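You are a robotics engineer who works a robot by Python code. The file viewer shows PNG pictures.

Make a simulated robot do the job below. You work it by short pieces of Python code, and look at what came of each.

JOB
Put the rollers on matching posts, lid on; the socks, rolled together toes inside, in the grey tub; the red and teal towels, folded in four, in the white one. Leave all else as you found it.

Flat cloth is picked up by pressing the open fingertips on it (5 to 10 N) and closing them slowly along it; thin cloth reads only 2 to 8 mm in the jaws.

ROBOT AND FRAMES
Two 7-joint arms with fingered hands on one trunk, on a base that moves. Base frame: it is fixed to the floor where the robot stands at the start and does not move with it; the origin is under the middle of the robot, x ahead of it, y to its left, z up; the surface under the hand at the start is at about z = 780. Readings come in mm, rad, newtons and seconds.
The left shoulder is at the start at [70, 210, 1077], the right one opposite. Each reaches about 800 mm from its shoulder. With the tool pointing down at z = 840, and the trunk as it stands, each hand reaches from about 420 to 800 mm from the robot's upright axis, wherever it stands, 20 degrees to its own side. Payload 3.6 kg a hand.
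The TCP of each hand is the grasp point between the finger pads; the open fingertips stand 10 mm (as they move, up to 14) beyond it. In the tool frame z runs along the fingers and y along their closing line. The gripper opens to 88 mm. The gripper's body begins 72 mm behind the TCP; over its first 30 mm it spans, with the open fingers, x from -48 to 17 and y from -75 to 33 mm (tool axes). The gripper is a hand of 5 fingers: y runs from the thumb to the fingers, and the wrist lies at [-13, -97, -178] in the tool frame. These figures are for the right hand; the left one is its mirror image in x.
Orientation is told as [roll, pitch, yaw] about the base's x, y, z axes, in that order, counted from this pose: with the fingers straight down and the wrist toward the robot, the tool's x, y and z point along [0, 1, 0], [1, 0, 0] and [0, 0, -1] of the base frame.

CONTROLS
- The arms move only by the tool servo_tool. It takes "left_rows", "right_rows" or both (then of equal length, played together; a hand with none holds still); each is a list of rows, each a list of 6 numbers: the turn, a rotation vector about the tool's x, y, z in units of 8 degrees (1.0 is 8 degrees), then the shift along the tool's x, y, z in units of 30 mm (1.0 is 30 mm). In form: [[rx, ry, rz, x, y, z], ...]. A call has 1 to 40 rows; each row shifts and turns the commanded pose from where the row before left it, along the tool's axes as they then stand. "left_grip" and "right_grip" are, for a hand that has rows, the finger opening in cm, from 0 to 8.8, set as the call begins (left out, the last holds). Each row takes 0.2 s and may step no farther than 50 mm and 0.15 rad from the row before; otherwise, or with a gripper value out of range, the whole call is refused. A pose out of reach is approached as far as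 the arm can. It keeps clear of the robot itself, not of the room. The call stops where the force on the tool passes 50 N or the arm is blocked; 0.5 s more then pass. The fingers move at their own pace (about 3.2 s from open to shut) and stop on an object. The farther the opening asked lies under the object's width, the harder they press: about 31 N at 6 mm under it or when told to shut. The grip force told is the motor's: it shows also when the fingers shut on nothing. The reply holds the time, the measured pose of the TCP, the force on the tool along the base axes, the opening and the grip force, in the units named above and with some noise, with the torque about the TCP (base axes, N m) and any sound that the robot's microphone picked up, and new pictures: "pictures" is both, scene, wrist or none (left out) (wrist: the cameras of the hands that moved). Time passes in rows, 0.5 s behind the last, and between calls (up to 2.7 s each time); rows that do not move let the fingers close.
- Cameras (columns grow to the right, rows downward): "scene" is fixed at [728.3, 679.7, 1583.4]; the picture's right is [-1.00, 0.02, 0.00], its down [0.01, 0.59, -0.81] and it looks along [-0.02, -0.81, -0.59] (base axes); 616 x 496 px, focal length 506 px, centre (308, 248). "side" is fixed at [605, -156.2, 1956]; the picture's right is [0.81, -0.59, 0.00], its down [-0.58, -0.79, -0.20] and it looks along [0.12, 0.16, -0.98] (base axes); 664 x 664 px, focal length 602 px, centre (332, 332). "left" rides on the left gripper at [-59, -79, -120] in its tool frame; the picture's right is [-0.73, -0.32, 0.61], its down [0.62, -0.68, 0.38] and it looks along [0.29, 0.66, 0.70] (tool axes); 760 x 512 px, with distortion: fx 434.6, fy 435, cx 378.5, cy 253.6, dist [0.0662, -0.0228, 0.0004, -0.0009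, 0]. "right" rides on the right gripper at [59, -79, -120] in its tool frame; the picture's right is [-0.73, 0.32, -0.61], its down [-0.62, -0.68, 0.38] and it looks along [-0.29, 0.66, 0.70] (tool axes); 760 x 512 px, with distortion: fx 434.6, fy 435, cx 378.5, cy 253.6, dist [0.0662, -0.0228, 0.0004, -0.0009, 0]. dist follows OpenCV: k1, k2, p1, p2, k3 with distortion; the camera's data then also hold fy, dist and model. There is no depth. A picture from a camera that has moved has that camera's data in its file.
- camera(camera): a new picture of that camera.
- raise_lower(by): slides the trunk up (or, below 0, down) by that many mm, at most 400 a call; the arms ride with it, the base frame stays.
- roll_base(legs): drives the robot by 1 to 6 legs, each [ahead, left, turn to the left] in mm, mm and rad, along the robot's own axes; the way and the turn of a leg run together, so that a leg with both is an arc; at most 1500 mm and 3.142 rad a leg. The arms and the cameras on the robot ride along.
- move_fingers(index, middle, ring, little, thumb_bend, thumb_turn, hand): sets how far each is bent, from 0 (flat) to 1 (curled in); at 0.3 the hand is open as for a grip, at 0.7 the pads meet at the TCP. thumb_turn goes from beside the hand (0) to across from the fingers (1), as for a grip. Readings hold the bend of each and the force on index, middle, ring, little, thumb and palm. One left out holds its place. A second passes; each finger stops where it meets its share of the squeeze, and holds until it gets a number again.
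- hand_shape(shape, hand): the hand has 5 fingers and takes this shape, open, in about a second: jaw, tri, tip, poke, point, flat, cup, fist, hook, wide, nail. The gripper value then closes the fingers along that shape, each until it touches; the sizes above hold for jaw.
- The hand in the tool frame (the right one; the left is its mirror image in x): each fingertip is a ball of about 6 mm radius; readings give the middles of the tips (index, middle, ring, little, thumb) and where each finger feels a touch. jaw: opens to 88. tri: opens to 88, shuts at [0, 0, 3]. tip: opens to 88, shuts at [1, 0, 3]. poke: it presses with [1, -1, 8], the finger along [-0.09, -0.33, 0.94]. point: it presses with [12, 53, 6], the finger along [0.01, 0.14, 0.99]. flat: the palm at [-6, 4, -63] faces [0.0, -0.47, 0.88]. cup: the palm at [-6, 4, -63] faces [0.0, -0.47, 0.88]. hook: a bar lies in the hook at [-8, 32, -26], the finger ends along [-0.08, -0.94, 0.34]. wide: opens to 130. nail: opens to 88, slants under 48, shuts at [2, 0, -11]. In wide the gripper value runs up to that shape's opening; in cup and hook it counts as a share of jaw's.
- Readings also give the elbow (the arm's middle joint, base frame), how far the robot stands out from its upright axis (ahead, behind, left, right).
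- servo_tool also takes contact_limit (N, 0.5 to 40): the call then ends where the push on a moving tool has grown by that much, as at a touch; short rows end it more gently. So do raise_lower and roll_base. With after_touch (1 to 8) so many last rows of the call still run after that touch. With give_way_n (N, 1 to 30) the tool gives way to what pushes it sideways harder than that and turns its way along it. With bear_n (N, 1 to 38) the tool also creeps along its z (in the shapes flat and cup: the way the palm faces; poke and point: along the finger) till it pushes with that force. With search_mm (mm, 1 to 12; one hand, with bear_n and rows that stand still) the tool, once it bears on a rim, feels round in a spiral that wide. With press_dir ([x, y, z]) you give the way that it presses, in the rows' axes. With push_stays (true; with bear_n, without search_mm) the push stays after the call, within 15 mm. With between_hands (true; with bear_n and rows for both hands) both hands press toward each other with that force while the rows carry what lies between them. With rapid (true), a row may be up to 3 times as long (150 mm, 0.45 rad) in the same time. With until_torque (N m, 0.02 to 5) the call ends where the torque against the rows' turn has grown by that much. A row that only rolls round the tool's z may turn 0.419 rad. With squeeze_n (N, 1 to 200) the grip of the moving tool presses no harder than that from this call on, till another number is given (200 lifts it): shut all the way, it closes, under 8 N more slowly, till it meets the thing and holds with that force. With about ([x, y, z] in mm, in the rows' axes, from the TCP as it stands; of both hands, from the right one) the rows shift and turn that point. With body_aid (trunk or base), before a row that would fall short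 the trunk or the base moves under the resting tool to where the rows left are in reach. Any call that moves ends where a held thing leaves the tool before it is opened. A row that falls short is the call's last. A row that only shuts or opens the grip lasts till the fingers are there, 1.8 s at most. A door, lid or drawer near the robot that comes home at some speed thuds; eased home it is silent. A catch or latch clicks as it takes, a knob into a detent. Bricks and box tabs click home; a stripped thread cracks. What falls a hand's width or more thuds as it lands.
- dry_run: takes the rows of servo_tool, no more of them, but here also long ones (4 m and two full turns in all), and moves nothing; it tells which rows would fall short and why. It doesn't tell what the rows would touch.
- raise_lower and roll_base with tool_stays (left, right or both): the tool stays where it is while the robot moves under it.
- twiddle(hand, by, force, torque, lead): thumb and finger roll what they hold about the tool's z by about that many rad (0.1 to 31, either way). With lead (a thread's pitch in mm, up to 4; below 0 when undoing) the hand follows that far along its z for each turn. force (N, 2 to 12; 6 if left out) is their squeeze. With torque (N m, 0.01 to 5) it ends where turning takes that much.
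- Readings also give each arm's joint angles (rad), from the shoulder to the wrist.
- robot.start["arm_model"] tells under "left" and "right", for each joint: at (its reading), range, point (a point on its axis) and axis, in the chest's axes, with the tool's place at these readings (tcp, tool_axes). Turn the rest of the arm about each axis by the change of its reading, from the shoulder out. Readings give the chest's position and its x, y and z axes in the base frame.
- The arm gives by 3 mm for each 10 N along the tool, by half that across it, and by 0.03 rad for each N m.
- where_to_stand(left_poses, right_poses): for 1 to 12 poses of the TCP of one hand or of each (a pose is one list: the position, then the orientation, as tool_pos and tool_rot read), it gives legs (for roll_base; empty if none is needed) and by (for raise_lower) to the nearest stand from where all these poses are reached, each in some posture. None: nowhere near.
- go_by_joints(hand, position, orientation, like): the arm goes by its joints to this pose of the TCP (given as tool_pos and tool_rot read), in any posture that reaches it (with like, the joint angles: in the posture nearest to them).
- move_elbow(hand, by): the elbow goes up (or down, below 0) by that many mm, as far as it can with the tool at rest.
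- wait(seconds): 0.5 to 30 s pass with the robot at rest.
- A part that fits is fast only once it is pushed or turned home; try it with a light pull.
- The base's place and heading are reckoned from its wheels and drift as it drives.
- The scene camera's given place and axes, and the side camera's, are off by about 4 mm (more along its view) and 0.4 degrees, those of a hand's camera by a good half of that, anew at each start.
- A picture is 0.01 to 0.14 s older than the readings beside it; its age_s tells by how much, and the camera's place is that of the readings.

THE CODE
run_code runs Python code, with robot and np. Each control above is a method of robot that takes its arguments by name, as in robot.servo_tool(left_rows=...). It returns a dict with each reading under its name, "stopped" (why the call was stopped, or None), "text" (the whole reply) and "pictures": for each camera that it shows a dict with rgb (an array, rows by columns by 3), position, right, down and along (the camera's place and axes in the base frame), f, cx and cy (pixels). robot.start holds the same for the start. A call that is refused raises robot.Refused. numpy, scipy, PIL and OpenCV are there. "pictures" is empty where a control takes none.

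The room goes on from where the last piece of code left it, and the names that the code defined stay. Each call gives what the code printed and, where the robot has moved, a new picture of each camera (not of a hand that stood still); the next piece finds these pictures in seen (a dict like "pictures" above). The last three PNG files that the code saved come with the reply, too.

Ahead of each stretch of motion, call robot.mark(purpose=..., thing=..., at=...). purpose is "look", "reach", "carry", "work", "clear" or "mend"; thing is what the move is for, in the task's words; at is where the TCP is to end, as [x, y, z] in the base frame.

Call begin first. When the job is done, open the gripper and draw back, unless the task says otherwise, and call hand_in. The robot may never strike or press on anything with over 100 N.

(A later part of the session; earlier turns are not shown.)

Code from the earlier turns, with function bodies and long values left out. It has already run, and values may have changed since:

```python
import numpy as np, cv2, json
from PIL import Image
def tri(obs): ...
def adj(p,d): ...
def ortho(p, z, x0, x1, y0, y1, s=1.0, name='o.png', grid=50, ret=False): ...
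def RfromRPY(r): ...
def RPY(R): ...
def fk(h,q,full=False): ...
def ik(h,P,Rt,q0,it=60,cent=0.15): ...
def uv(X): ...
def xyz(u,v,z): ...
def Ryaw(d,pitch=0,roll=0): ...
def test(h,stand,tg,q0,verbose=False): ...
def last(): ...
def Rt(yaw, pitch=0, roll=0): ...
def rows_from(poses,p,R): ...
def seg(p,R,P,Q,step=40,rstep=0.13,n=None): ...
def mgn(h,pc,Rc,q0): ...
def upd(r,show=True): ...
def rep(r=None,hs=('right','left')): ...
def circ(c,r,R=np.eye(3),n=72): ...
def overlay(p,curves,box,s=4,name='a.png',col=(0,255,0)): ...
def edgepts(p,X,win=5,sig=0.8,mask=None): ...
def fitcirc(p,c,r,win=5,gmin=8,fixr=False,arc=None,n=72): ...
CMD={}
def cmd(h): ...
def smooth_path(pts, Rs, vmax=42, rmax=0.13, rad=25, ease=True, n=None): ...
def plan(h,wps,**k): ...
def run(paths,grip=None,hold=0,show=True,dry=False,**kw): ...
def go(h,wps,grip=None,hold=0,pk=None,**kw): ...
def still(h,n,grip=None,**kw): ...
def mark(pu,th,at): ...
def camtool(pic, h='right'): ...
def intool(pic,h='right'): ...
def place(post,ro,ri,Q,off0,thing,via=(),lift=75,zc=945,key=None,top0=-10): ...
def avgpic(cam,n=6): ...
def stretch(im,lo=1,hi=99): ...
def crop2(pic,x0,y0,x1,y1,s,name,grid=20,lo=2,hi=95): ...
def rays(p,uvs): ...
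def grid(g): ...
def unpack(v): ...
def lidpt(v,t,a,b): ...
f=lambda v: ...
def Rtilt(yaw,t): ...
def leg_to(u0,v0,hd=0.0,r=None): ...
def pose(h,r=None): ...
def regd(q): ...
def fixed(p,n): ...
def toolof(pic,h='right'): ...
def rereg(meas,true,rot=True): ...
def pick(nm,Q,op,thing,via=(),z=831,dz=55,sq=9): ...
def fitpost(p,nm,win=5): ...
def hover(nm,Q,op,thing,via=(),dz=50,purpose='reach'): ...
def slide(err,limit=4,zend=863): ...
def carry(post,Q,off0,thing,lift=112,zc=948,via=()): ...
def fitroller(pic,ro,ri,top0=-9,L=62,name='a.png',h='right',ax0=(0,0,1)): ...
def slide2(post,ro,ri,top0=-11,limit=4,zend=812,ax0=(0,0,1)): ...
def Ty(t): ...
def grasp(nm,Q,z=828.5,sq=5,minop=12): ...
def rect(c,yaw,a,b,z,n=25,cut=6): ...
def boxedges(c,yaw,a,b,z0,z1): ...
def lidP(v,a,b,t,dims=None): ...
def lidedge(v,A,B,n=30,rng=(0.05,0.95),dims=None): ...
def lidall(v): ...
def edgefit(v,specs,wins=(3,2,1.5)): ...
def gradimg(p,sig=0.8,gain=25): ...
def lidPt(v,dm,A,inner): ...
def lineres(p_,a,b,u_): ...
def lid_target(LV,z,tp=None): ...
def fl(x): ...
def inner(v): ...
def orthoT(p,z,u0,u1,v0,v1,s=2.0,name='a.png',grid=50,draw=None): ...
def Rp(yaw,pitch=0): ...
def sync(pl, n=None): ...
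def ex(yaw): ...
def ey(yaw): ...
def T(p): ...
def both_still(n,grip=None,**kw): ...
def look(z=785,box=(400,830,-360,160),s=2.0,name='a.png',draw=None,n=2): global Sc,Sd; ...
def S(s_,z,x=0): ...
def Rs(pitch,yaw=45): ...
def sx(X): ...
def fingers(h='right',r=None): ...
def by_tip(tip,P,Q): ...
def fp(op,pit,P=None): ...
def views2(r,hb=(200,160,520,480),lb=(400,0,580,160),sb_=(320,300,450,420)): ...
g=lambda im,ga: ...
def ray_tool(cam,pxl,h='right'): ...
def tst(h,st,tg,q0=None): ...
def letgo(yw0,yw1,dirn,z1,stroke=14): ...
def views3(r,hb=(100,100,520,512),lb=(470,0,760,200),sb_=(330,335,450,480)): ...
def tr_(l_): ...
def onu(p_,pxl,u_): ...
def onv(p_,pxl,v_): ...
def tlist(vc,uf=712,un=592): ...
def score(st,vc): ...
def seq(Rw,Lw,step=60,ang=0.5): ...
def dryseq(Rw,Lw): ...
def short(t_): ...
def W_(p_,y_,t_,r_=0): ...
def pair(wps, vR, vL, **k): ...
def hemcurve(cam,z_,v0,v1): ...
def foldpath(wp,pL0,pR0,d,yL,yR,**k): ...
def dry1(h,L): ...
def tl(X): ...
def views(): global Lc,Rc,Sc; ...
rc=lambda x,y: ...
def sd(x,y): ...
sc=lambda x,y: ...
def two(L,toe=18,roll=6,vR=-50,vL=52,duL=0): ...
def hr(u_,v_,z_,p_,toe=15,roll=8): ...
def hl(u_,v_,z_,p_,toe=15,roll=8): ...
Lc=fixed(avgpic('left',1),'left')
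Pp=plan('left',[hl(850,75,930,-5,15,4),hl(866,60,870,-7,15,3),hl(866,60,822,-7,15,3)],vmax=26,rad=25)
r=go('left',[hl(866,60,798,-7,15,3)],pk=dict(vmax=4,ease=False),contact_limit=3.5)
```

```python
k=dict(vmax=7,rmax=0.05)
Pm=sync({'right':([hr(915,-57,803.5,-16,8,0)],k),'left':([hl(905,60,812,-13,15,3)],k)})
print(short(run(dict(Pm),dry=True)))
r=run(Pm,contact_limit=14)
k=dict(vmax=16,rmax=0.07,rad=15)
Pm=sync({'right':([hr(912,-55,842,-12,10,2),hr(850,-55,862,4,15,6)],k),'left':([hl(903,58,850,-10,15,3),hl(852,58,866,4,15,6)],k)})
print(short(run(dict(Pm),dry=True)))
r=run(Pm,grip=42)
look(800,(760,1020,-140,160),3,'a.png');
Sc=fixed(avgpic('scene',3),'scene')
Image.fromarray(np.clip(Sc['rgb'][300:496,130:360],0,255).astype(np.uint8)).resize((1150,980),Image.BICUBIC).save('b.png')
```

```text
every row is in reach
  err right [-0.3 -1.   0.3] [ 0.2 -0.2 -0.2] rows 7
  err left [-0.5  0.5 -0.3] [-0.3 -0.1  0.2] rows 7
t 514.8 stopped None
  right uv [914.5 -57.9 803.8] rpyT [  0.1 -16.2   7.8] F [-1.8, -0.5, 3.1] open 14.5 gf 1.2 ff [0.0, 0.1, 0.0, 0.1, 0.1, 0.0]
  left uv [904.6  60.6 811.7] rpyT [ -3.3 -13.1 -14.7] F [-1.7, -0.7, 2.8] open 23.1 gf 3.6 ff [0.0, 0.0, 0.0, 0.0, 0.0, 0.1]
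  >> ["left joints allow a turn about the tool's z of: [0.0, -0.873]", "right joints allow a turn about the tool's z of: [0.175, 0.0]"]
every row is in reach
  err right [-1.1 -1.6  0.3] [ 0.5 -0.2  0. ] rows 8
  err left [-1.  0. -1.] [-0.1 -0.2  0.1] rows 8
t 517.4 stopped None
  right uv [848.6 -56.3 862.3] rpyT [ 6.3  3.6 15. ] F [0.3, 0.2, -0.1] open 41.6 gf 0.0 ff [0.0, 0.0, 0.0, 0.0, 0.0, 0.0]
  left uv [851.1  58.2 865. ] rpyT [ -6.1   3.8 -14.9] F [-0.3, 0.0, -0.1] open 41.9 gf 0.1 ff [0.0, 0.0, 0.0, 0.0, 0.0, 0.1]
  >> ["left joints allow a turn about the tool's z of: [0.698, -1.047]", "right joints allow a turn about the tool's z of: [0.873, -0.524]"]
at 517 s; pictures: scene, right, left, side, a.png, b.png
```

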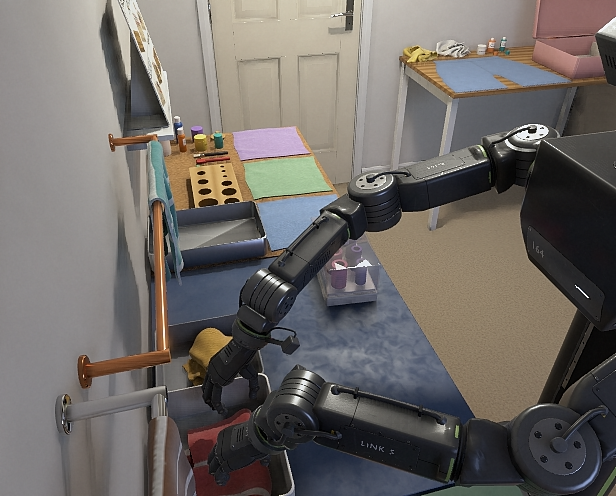

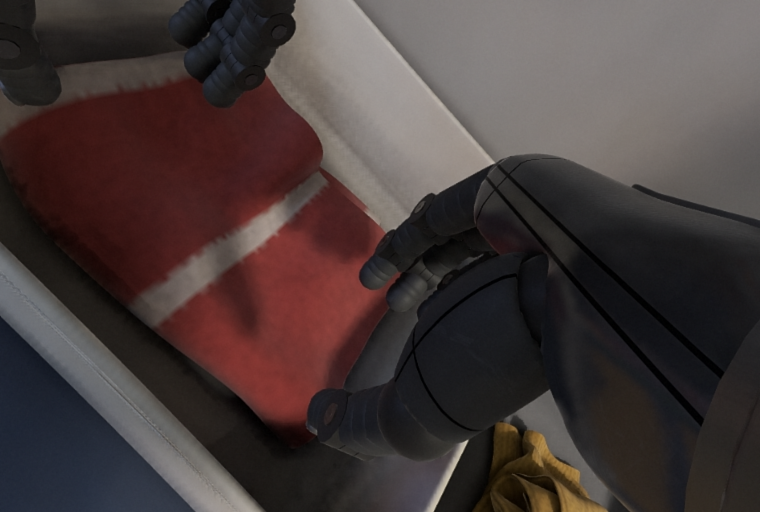

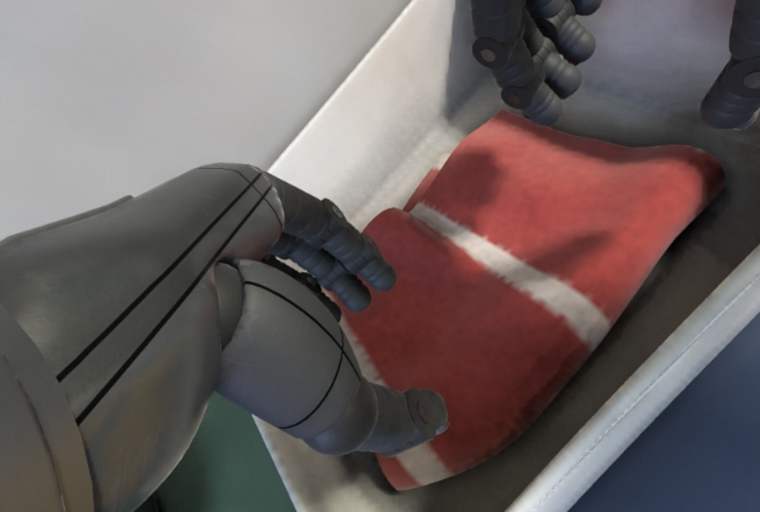

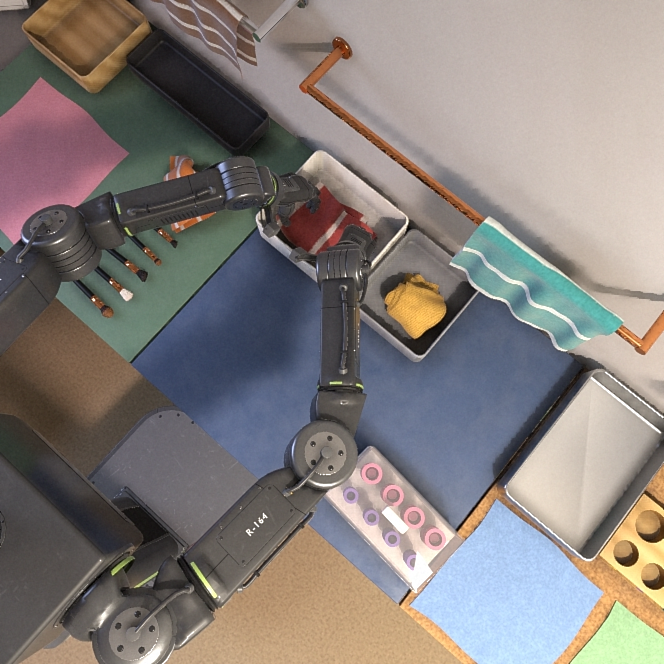

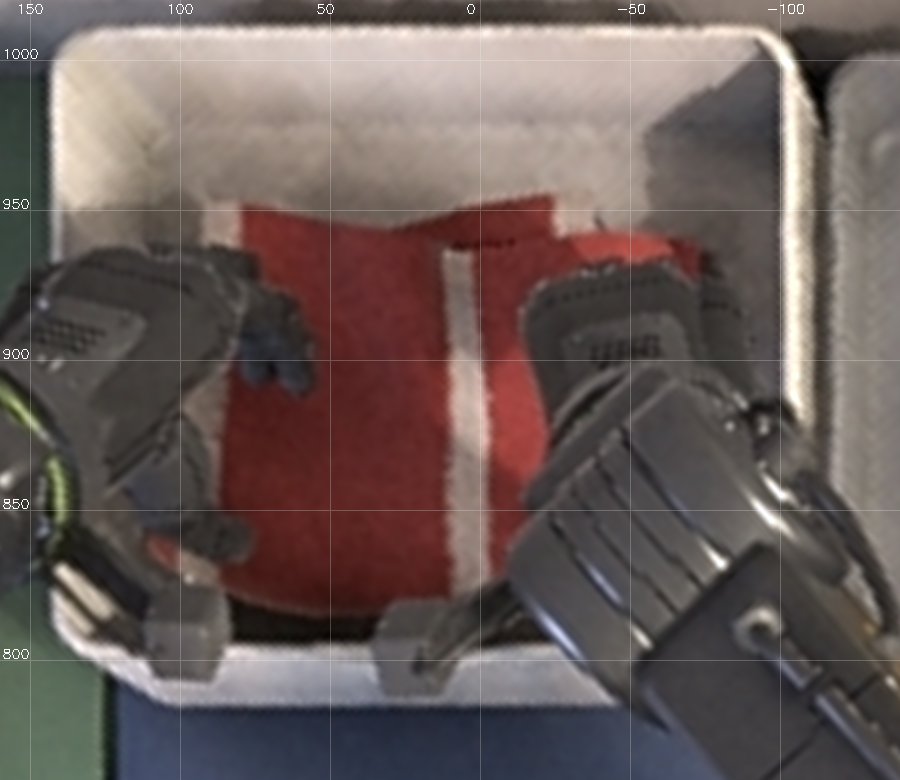

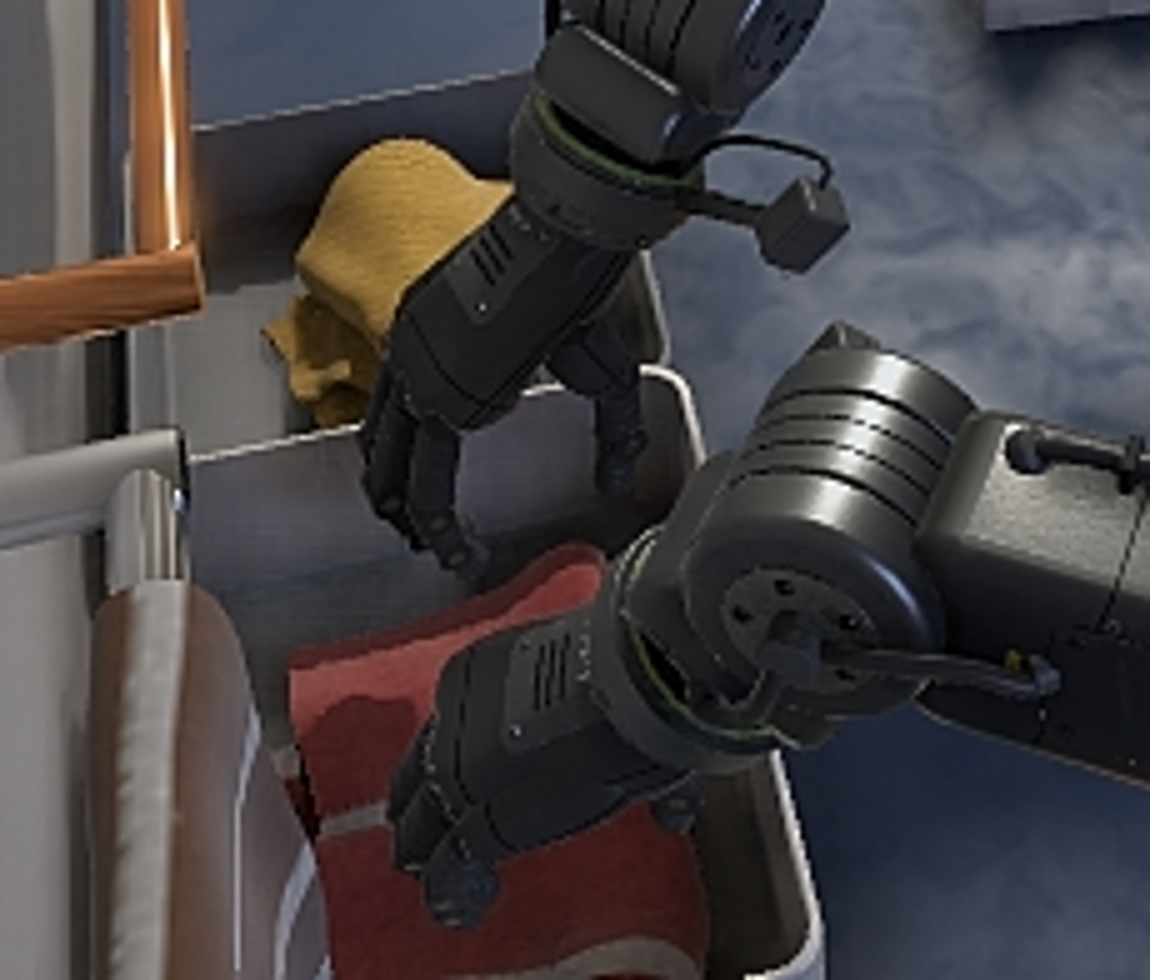

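```python
mark('mend','red towel (pinch both ends of the fold)',T((858,-59,806)))
k=dict(vmax=14,rmax=0.07,rad=15)
Pm=sync({'right':([hr(834,-59,850,12,16,2),hr(833,-59,822,12,16,2)],k),'left':([hl(836,70,856,12,17,0),hl(835,70,830,12,17,0)],k)})
print(short(run(dict(Pm),dry=True)))
r=run(Pm,contact_limit=8)
k=dict(vmax=4,ease=False)
r=run(sync({'right':([hr(833,-59,803,12,16,2)],k),'left':([hl(835,70,809,12,17,0)],k)}),contact_limit=3.5)
for h in ('left','right'): print([uv(x).round(0).tolist() for x in fingers(h)])
```

```text
every row is in reach
  err right [-0.9 -1.6 -0.3] [ 0.4 -0.3 -0.1] rows 6
  err left [ 0.1 -0.3 -1.2] [-0.1 -0.3  0.5] rows 6
t 519.8 stopped None
  right uv [831.8 -60.4 821.7] rpyT [ 2.2 11.5 16. ] F [0.0, 0.6, 0.2] open 41.6 gf 0.1 ff [0.0, 0.0, 0.0, 0.1, 0.0, 0.0]
  left uv [835.1  69.7 828.8] rpyT [ -0.1  11.7 -16.5] F [-0.5, -0.6, 0.3] open 41.9 gf 0.0 ff [0.0, 0.1, 0.0, 0.0, 0.0, 0.0]
  >> ["left joints allow a turn about the tool's z of: [0.524, -1.047]", "right joints allow a turn about the tool's z of: [0.698, -0.349]"]
  err right [-0.4 -1.3  7.1] [ 0.5 -0.5 -0.1] rows 6
  err left [-0.1 -0.6  6.3] [-0.  -0.4  0.5] rows 6
t 521.7 stopped stopped in row 6 (left hand): the force on the tool changed by as much as was asked; the commanded pose now lies on the row's line, as far along as the tool got
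  right uv [832.3 -60.2 810.1] rpyT [ 2.2 11.3 16. ] F [-0.5, 0.5, 2.1] open 41.6 gf 0.1 ff [0.1, 0.0, 0.0, 0.1, 0.0, 0.1]
  left uv [834.8  69.4 815.3] rpyT [ -0.   11.6 -16.5] F [-0.9, 0.2, 3.1] open 41.9 gf 0.0 ff [0.0, 0.0, 0.0, 0.1, 0.0, 0.0]
  >> ["left joints allow a turn about the tool's z of: [0.349, -0.873]", "right joints allow a turn about the tool's z of: [0.524, -0.349]", "stopped in row 6 (left hand): the force on the tool changed by as much as was asked; the commanded pose now lies on the row's line, as far along as the tool got"]
[[858.0, 58.0, 806.0], [863.0, 71.0, 807.0], [867.0, 84.0, 810.0], [874.0, 95.0, 819.0], [807.0, 78.0, 818.0]]
[[855.0, -48.0, 803.0], [860.0, -62.0, 802.0], [864.0, -75.0, 804.0], [871.0, -87.0, 813.0], [805.0, -68.0, 814.0]]
at 522 s; pictures: scene, right, left, side
```

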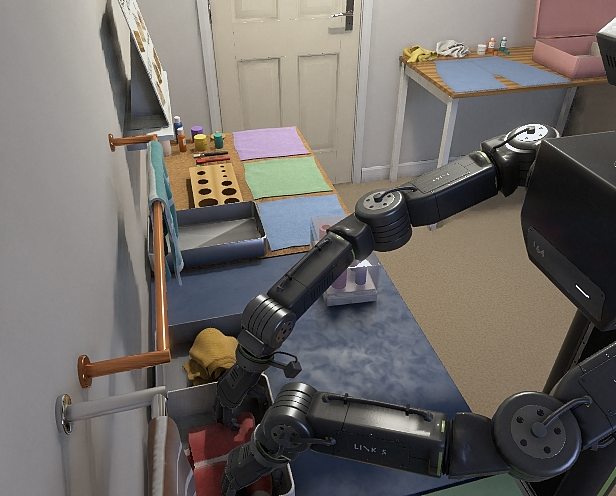

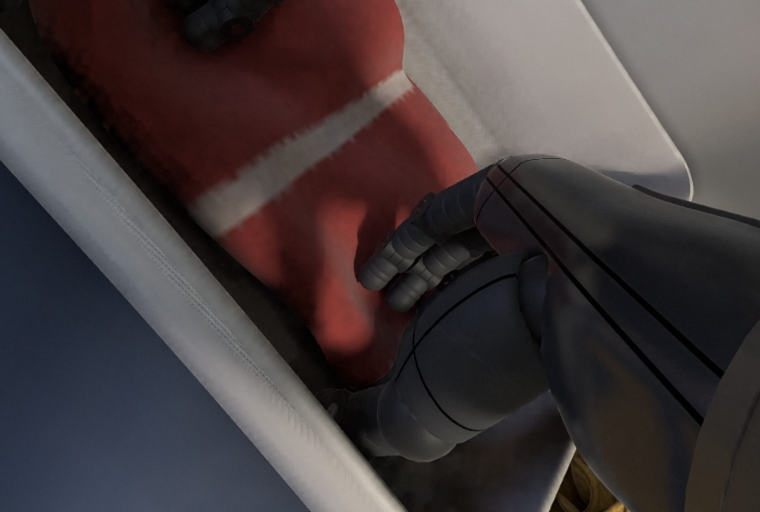

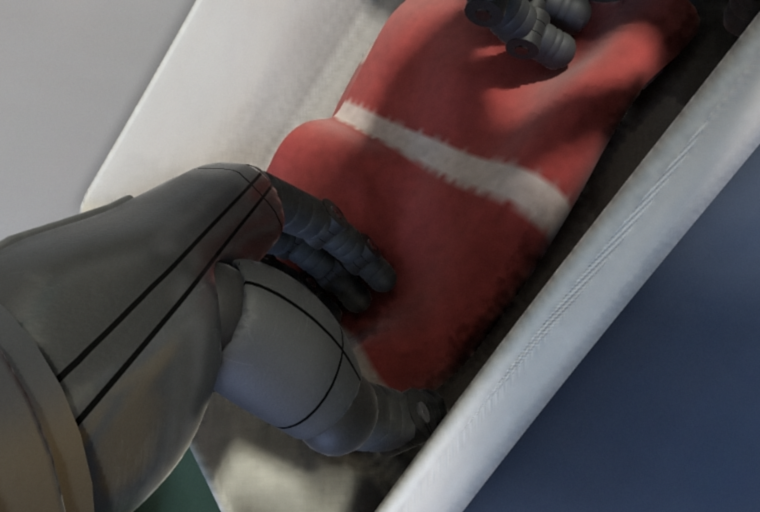

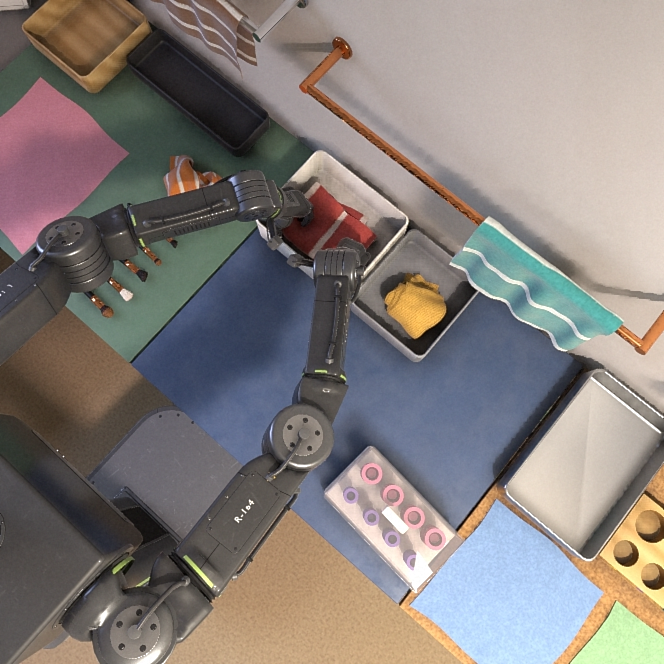

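```python
k=dict(vmax=4,rmax=0.05)
Pm=sync({'right':([hr(853,-60,802.5,-5,16,2)],k),'left':([hl(855,69,806.5,-6,17,0)],k)})
r=run(Pm,contact_limit=12)
for h in ('left','right'): print([uv(x).round(0).tolist() for x in fingers(h)])
r=both_still(9,grip=0,squeeze_n=7.5,bear_n=3)
for h in ('left','right'): print([uv(x).round(0).tolist() for x in fingers(h)])
```

```text
err right [-1.9 -0.1 -0.2] [-0.1  0.4  0.1] rows 8
  err left [-1.1  0.1  0.3] [-0.  -0.  -0.3] rows 8
t 523.9 stopped None
  right uv [851.2 -59.7 802.3] rpyT [ 2.1 -4.6 16.1] F [-1.2, -0.8, 3.4] open 42.6 gf 0.0 ff [0.0, 0.0, 0.0, 0.1, 0.0, 0.0]
  left uv [854.   69.4 806.8] rpyT [  0.   -6.  -17.3] F [-2.2, -0.7, 2.3] open 41.9 gf 0.0 ff [0.0, 0.0, 0.1, 0.1, 0.0, 0.0]
  >> ["left joints allow a turn about the tool's z of: [0.698, -1.222]", "right joints allow a turn about the tool's z of: [0.873, -0.175]"]
[[878.0, 57.0, 807.0], [883.0, 70.0, 807.0], [888.0, 83.0, 810.0], [891.0, 95.0, 819.0], [827.0, 78.0, 800.0]]
[[876.0, -47.0, 801.0], [880.0, -61.0, 801.0], [884.0, -74.0, 804.0], [888.0, -87.0, 813.0], [824.0, -68.0, 798.0]]
  err left [-0.5  0.1  1. ] [-0.  -0.  -0.3] rows 9
  err right [-1.3  0.6  3.3] [-0.1  0.4  0.1] rows 9
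t 527.9 stopped None
  left uv [854.6  69.2 807.5] rpyT [  0.   -6.  -17.3] F [-1.1, -1.1, 2.8] open 0.0 gf 7.4 ff [0.0, 0.1, 0.0, 0.0, 0.0, 0.0]
  right uv [851.9 -59.1 805.8] rpyT [ 2.2 -4.6 16.1] F [-0.3, 1.5, 3.3] open 1.0 gf 7.3 ff [0.0, 0.0, 0.0, 0.1, 0.0, 0.0]
  >> ["left joints allow a turn about the tool's z of: [0.698, -1.222]", "right joints allow a turn about the tool's z of: [0.873, -0.175]"]
[[857.0, 62.0, 805.0], [859.0, 77.0, 804.0], [863.0, 92.0, 808.0], [863.0, 103.0, 818.0], [841.0, 71.0, 802.0]]
[[858.0, -52.0, 803.0], [859.0, -66.0, 802.0], [857.0, -81.0, 805.0], [861.0, -95.0, 814.0], [844.0, -61.0, 802.0]]
at 528 s; pictures: scene, right, left, side
```

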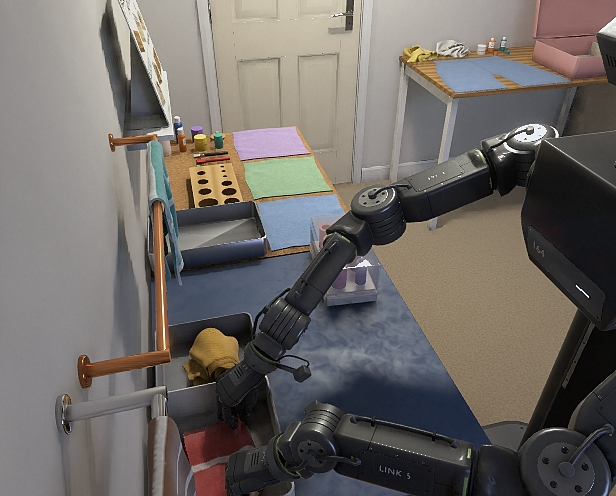

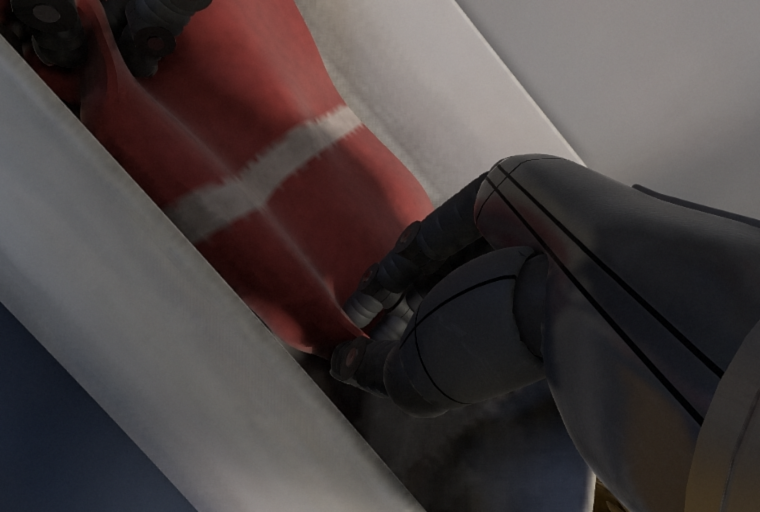

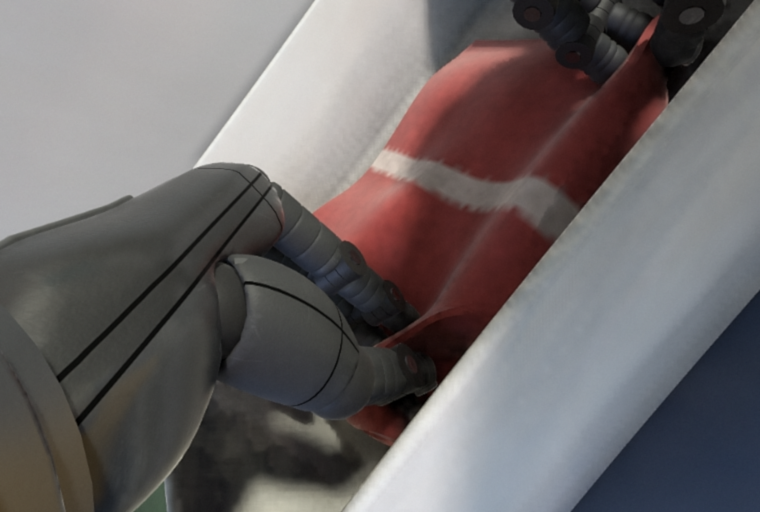

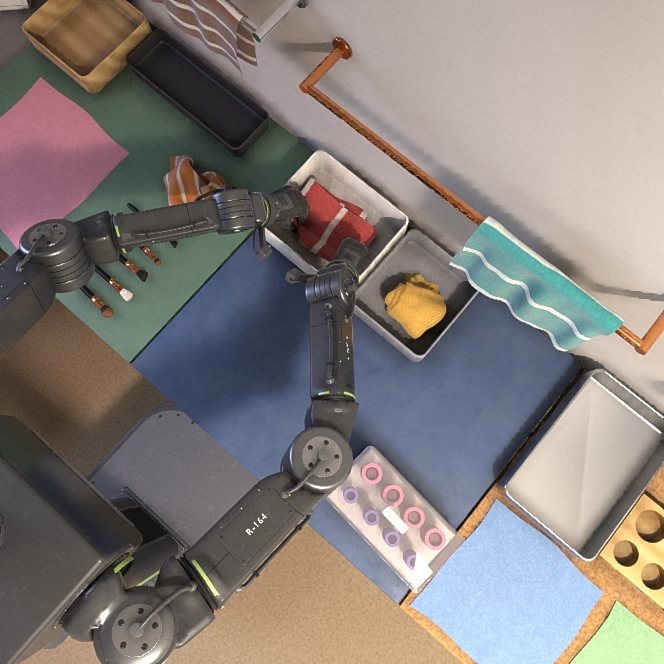

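```python
mark('mend','red towel (pinch all four layers)',T((859,-59,798)))
ps={'right':[hr(852+i*1.1,-59,805.5+i*0.35,-4.6+i*1.8,16,2) for i in range(1,7)],'left':[hl(854.6+i*0.9,69,807.5+i*0.5,-6+i*2,17,0) for i in range(1,7)]}
for h in ps: ps[h]+= [ps[h][-1]]*2
r=run(ps,grip=48,contact_limit=14)
for h in ('left','right'): print([uv(x).round(0).tolist() for x in fingers(h)])
k=dict(vmax=4,rmax=0.06)
Pm=sync({'right':([hr(859.5,-59,797,-13,16,2)],k),'left':([hl(861,69,799,-16,17,0)],k)})
r=run(Pm,contact_limit=8)
for h in ('left','right'): print([uv(x).round(0).tolist() for x in fingers(h)])
look(800,(760,1020,-140,160),3,'a.png');
```

```text
err right [ 2.3  0.1 -0.5] [-0.2 -0.2 -0. ] rows 8
  err left [ 1.   0.  -0.2] [-0.3 -0.1  0.2] rows 8
t 530.2 stopped None
  right uv [860.9 -59.5 807.1] rpyT [ 1.8  6.1 16. ] F [0.6, 0.6, 3.1] open 49.5 gf 0.0 ff [0.1, 0.0, 0.1, 0.1, 0.1, 0.1]
  left uv [860.9  68.8 810.3] rpyT [ -0.3   5.9 -16.9] F [0.3, -0.2, 2.6] open 47.5 gf 0.1 ff [0.1, 0.0, 0.1, 0.0, 0.0, 0.0]
  >> ["left joints allow a turn about the tool's z of: [0.349, -0.873]", "right joints allow a turn about the tool's z of: [0.349, 0.0]"]
[[887.0, 56.0, 805.0], [893.0, 68.0, 804.0], [895.0, 83.0, 807.0], [902.0, 94.0, 817.0], [831.0, 78.0, 811.0]]
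[[887.0, -46.0, 800.0], [892.0, -61.0, 801.0], [895.0, -73.0, 803.0], [902.0, -86.0, 812.0], [831.0, -67.0, 808.0]]
  err right [-0.9 -1.7  3.4] [-0.6  0.  -0.2] rows 8
  err left [-1.5 -0.5  3.3] [-0.2  0.5  0.2] rows 8
t 532.4 stopped None
  right uv [858.3 -60.5 800.4] rpyT [  1.5 -12.7  16. ] F [-1.5, -0.9, 8.9] open 47.9 gf 0.1 ff [0.1, 0.0, 0.0, 0.0, 8.2, 0.0]
  left uv [859.4  68.8 802.3] rpyT [ -0.2 -15.5 -16.8] F [-2.7, 0.6, 8.6] open 48.8 gf 0.1 ff [0.0, 0.0, 0.0, 0.0, 8.0, 0.0]
  >> ["left joints allow a turn about the tool's z of: [0.175, -1.396]", "right joints allow a turn about the tool's z of: [1.047, -0.175]"]
[[887.0, 55.0, 807.0], [890.0, 69.0, 807.0], [895.0, 83.0, 811.0], [896.0, 95.0, 820.0], [831.0, 78.0, 790.0]]
[[886.0, -47.0, 804.0], [890.0, -62.0, 804.0], [892.0, -75.0, 806.0], [896.0, -87.0, 816.0], [831.0, -68.0, 791.0]]
at 532 s; pictures: scene, right, left, side, a.png
```

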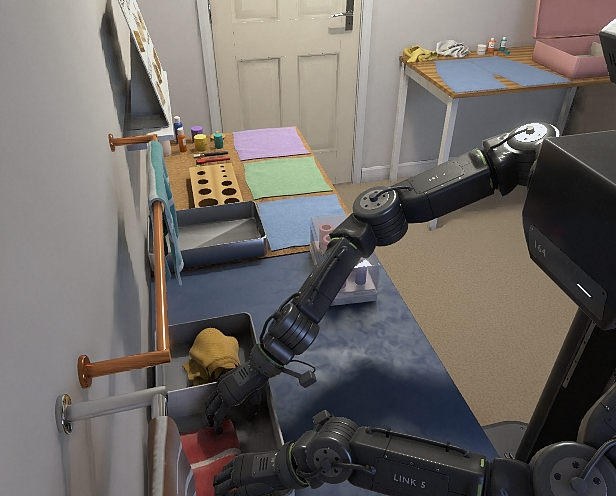

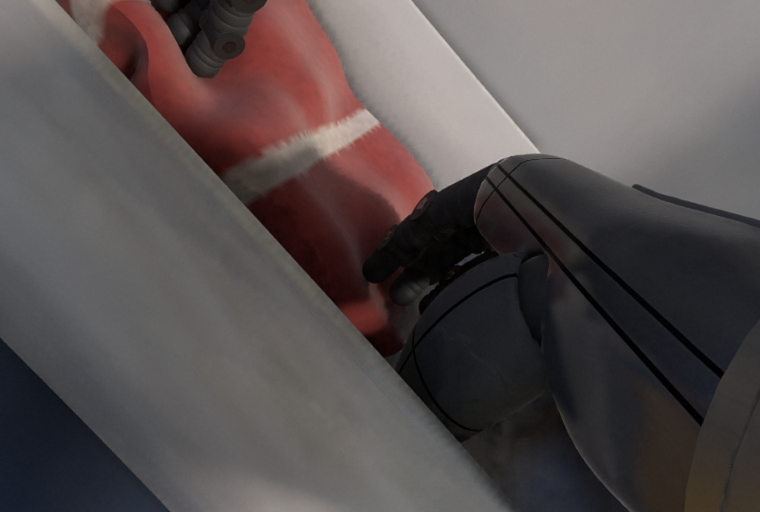

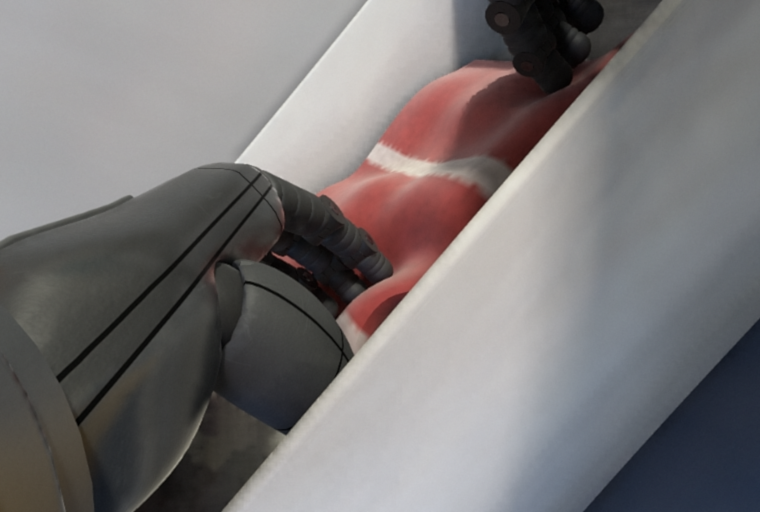

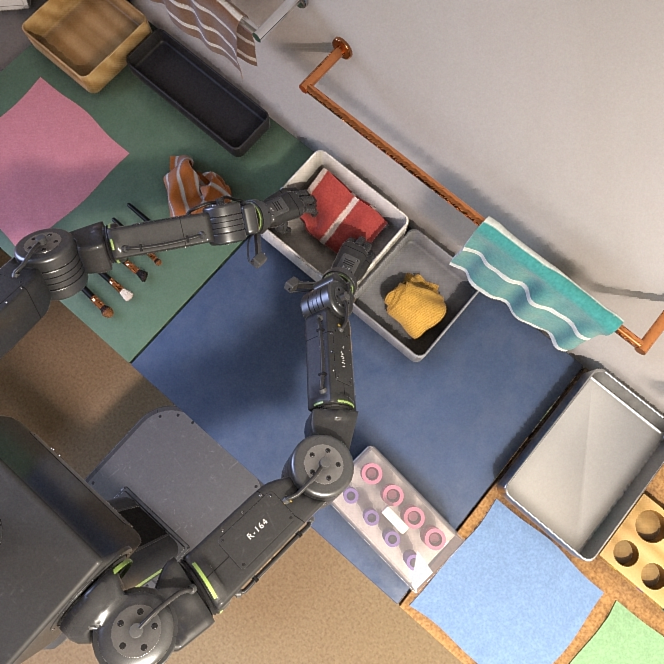

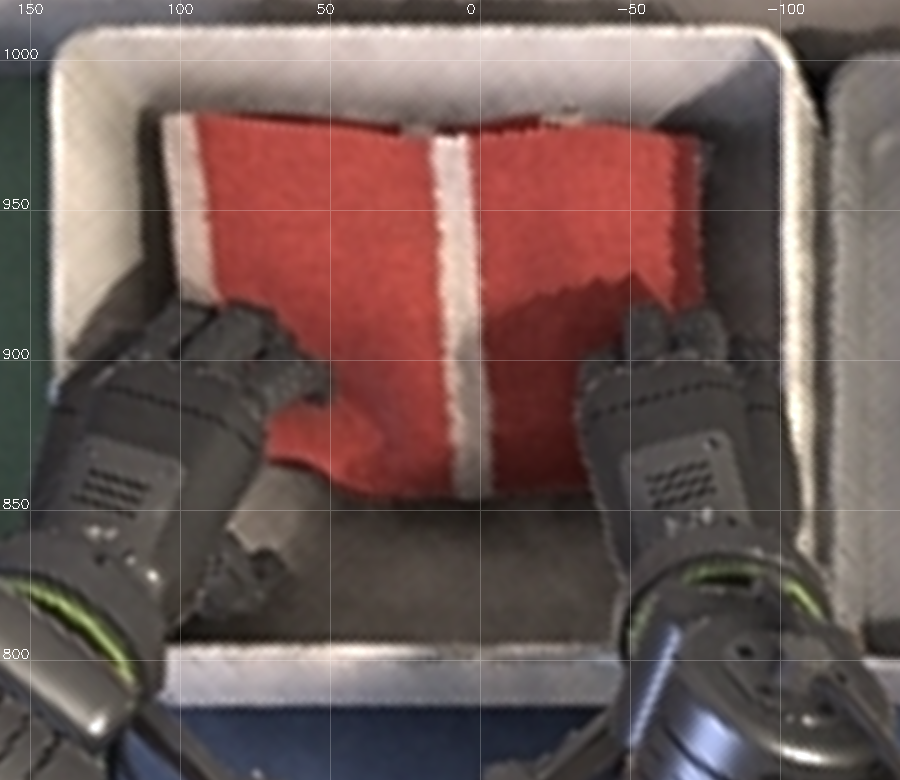

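```python
fr=[0,0,.15,.35,.6,.8,1,1,1,1]
ps={'right':[hr(859+4*f,-60,799.5,-12.7-6*f,16,2) for f in fr],'left':[hl(860+5*f,69,801.5,-15.5-5*f,17,0) for f in fr]}
CMD['left']=CMD['right']=None
r=run(ps,grip=0,squeeze_n=7.5,bear_n=4)
for h in ('left','right'): print([uv(x).round(0).tolist() for x in fingers(h)])
look(800,(760,1020,-140,160),3,'a.png');
```

```text
err right [-0.3  0.9  1.2] [ 0.1 -0.4  0.2] rows 10
  err left [ 0.8 -0.2  2.1] [-0.  -0.3 -0.3] rows 10
t 535.1 stopped None
  right uv [862.9 -59.  800.7] rpyT [  1.9 -19.1  16.2] F [0.7, 2.0, 5.5] open 2.0 gf 7.6 ff [0.1, 0.1, 0.0, 2.2, 0.1, 0.0]
  left uv [865.7  68.6 803.6] rpyT [  0.  -20.8 -17.3] F [1.5, -2.1, 7.5] open 0.0 gf 8.0 ff [0.0, 0.1, 0.0, 0.1, 0.0, 0.0]
  >> ["left joints allow a turn about the tool's z of: [0.175, -1.571]", "right joints allow a turn about the tool's z of: [1.222, -0.349]"]
[[869.0, 63.0, 801.0], [873.0, 76.0, 801.0], [877.0, 90.0, 805.0], [873.0, 104.0, 813.0], [853.0, 72.0, 795.0]]
[[872.0, -50.0, 801.0], [870.0, -66.0, 797.0], [869.0, -82.0, 799.0], [871.0, -94.0, 809.0], [855.0, -62.0, 795.0]]
at 535 s; pictures: scene, right, left, side, a.png
```

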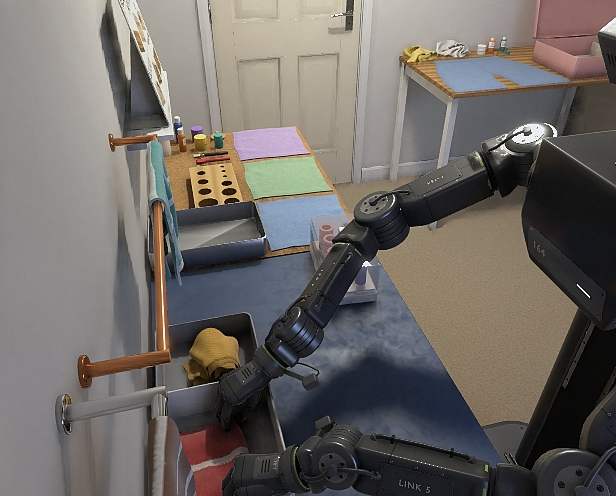

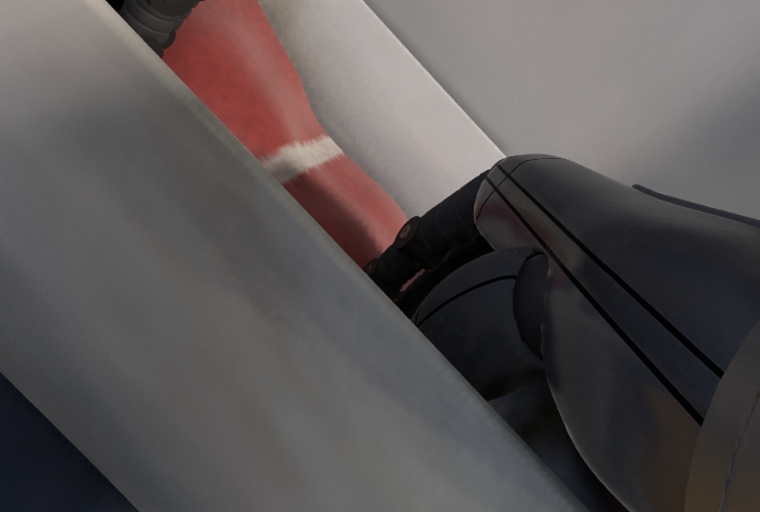

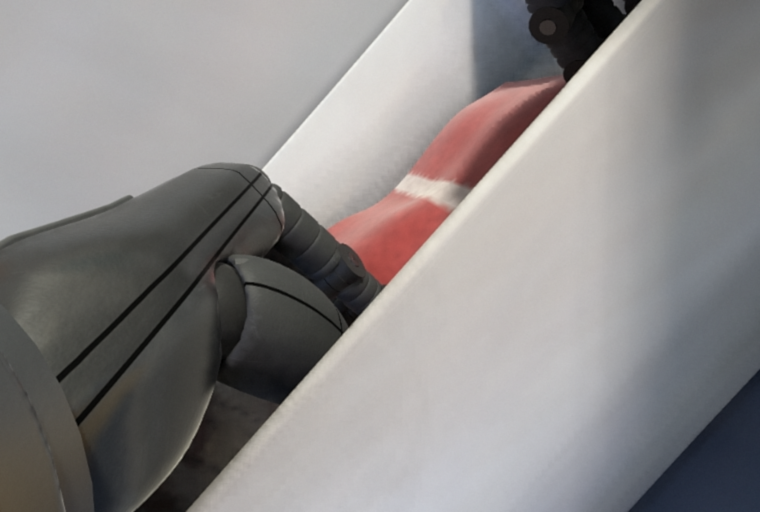

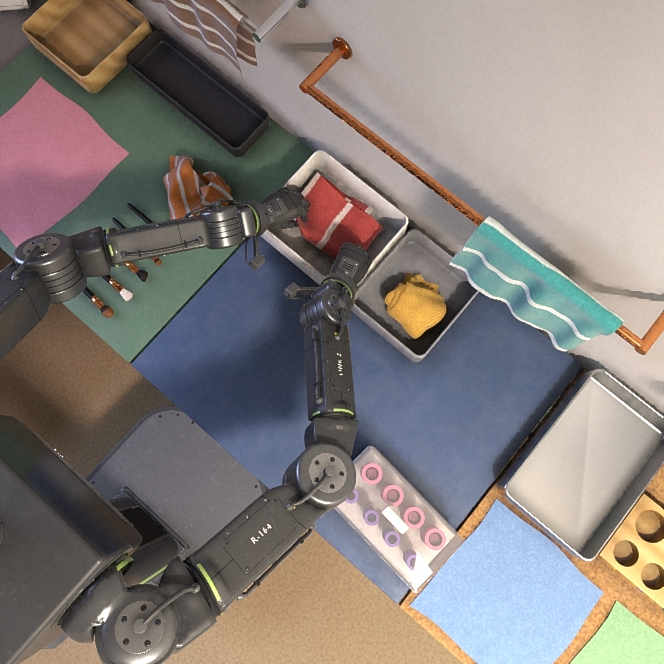

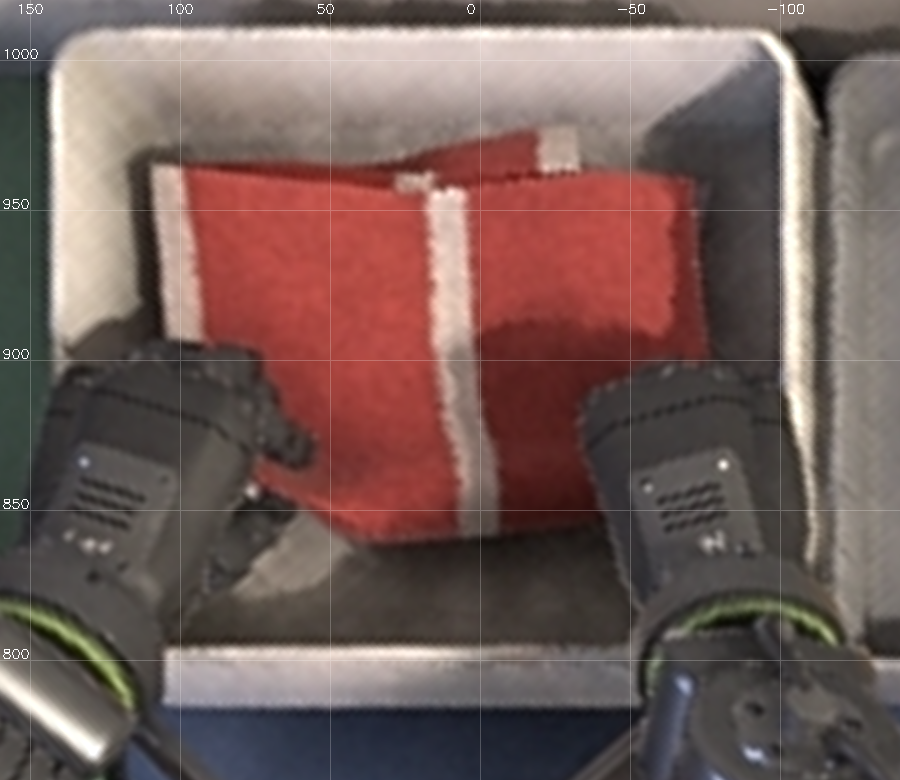

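```python
mark('mend','red towel (hang flat)',T((872,-58,850)))
k=dict(vmax=7,rmax=0.05,rad=10)
Pm=sync({'right':([hr(863,-59,812,-17,16,2),hr(872,-58,850,-6,16,2)],k),'left':([hl(866,68.5,815,-18,17,0),hl(873,68,852,-6,17,0)],k)})
r=run(Pm)
for h in ('left','right'):
    f=np.array(last()[h+'_fingertips']); print(h,np.linalg.norm(f[:3]-f[4],axis=1).round(1))
Lc=fixed(avgpic('left',2),'left'); Rc=fixed(avgpic('right',2),'right')
def bright(p,x0,y0,x1,y1,s,name,g=0.6):
    im=np.clip(p['rgb'][y0:y1,x0:x1],0,255)/255.; im=np.clip(im/np.percentile(im,99),0,1)**g
    Image.fromarray((im*255).astype(np.uint8)).resize((int((x1-x0)*s),int((y1-y0)*s)),Image.BICUBIC).save(name)
bright(Lc,260,0,760,512,2,'b.png'); bright(Rc,0,0,500,512,2,'c.png'); look(800,(760,1020,-140,160),3,'a.png');
```

```text
err right [ 0.9  0.  -3.5] [ 0.2  0.1 -0.2] rows 9
  err left [-0.1  1.2 -2.9] [0.  0.2 0.2] rows 9
t 538.4 stopped None
  right uv [872.9 -58.2 846.5] rpyT [ 2.2 -6.  15.7] F [-0.7, -0.3, 0.0] open 1.0 gf 3.5 ff [0.0, 0.0, 0.0, 0.0, 0.0, 0.0]
  left uv [873.1  69.2 849.1] rpyT [ -0.   -5.8 -16.8] F [-0.7, -0.1, -0.8] open 0.0 gf 7.1 ff [0.0, 0.1, 0.1, 0.1, 0.0, 0.0]
  >> ["left joints allow a turn about the tool's z of: [0.698, -1.222]", "right joints allow a turn about the tool's z of: [0.873, -0.175]"]
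left [17.9 19.9 31. ]
right [18.9 15.4 25.8]
at 538 s; pictures: scene, right, left, side, b.png, c.png, a.png
```

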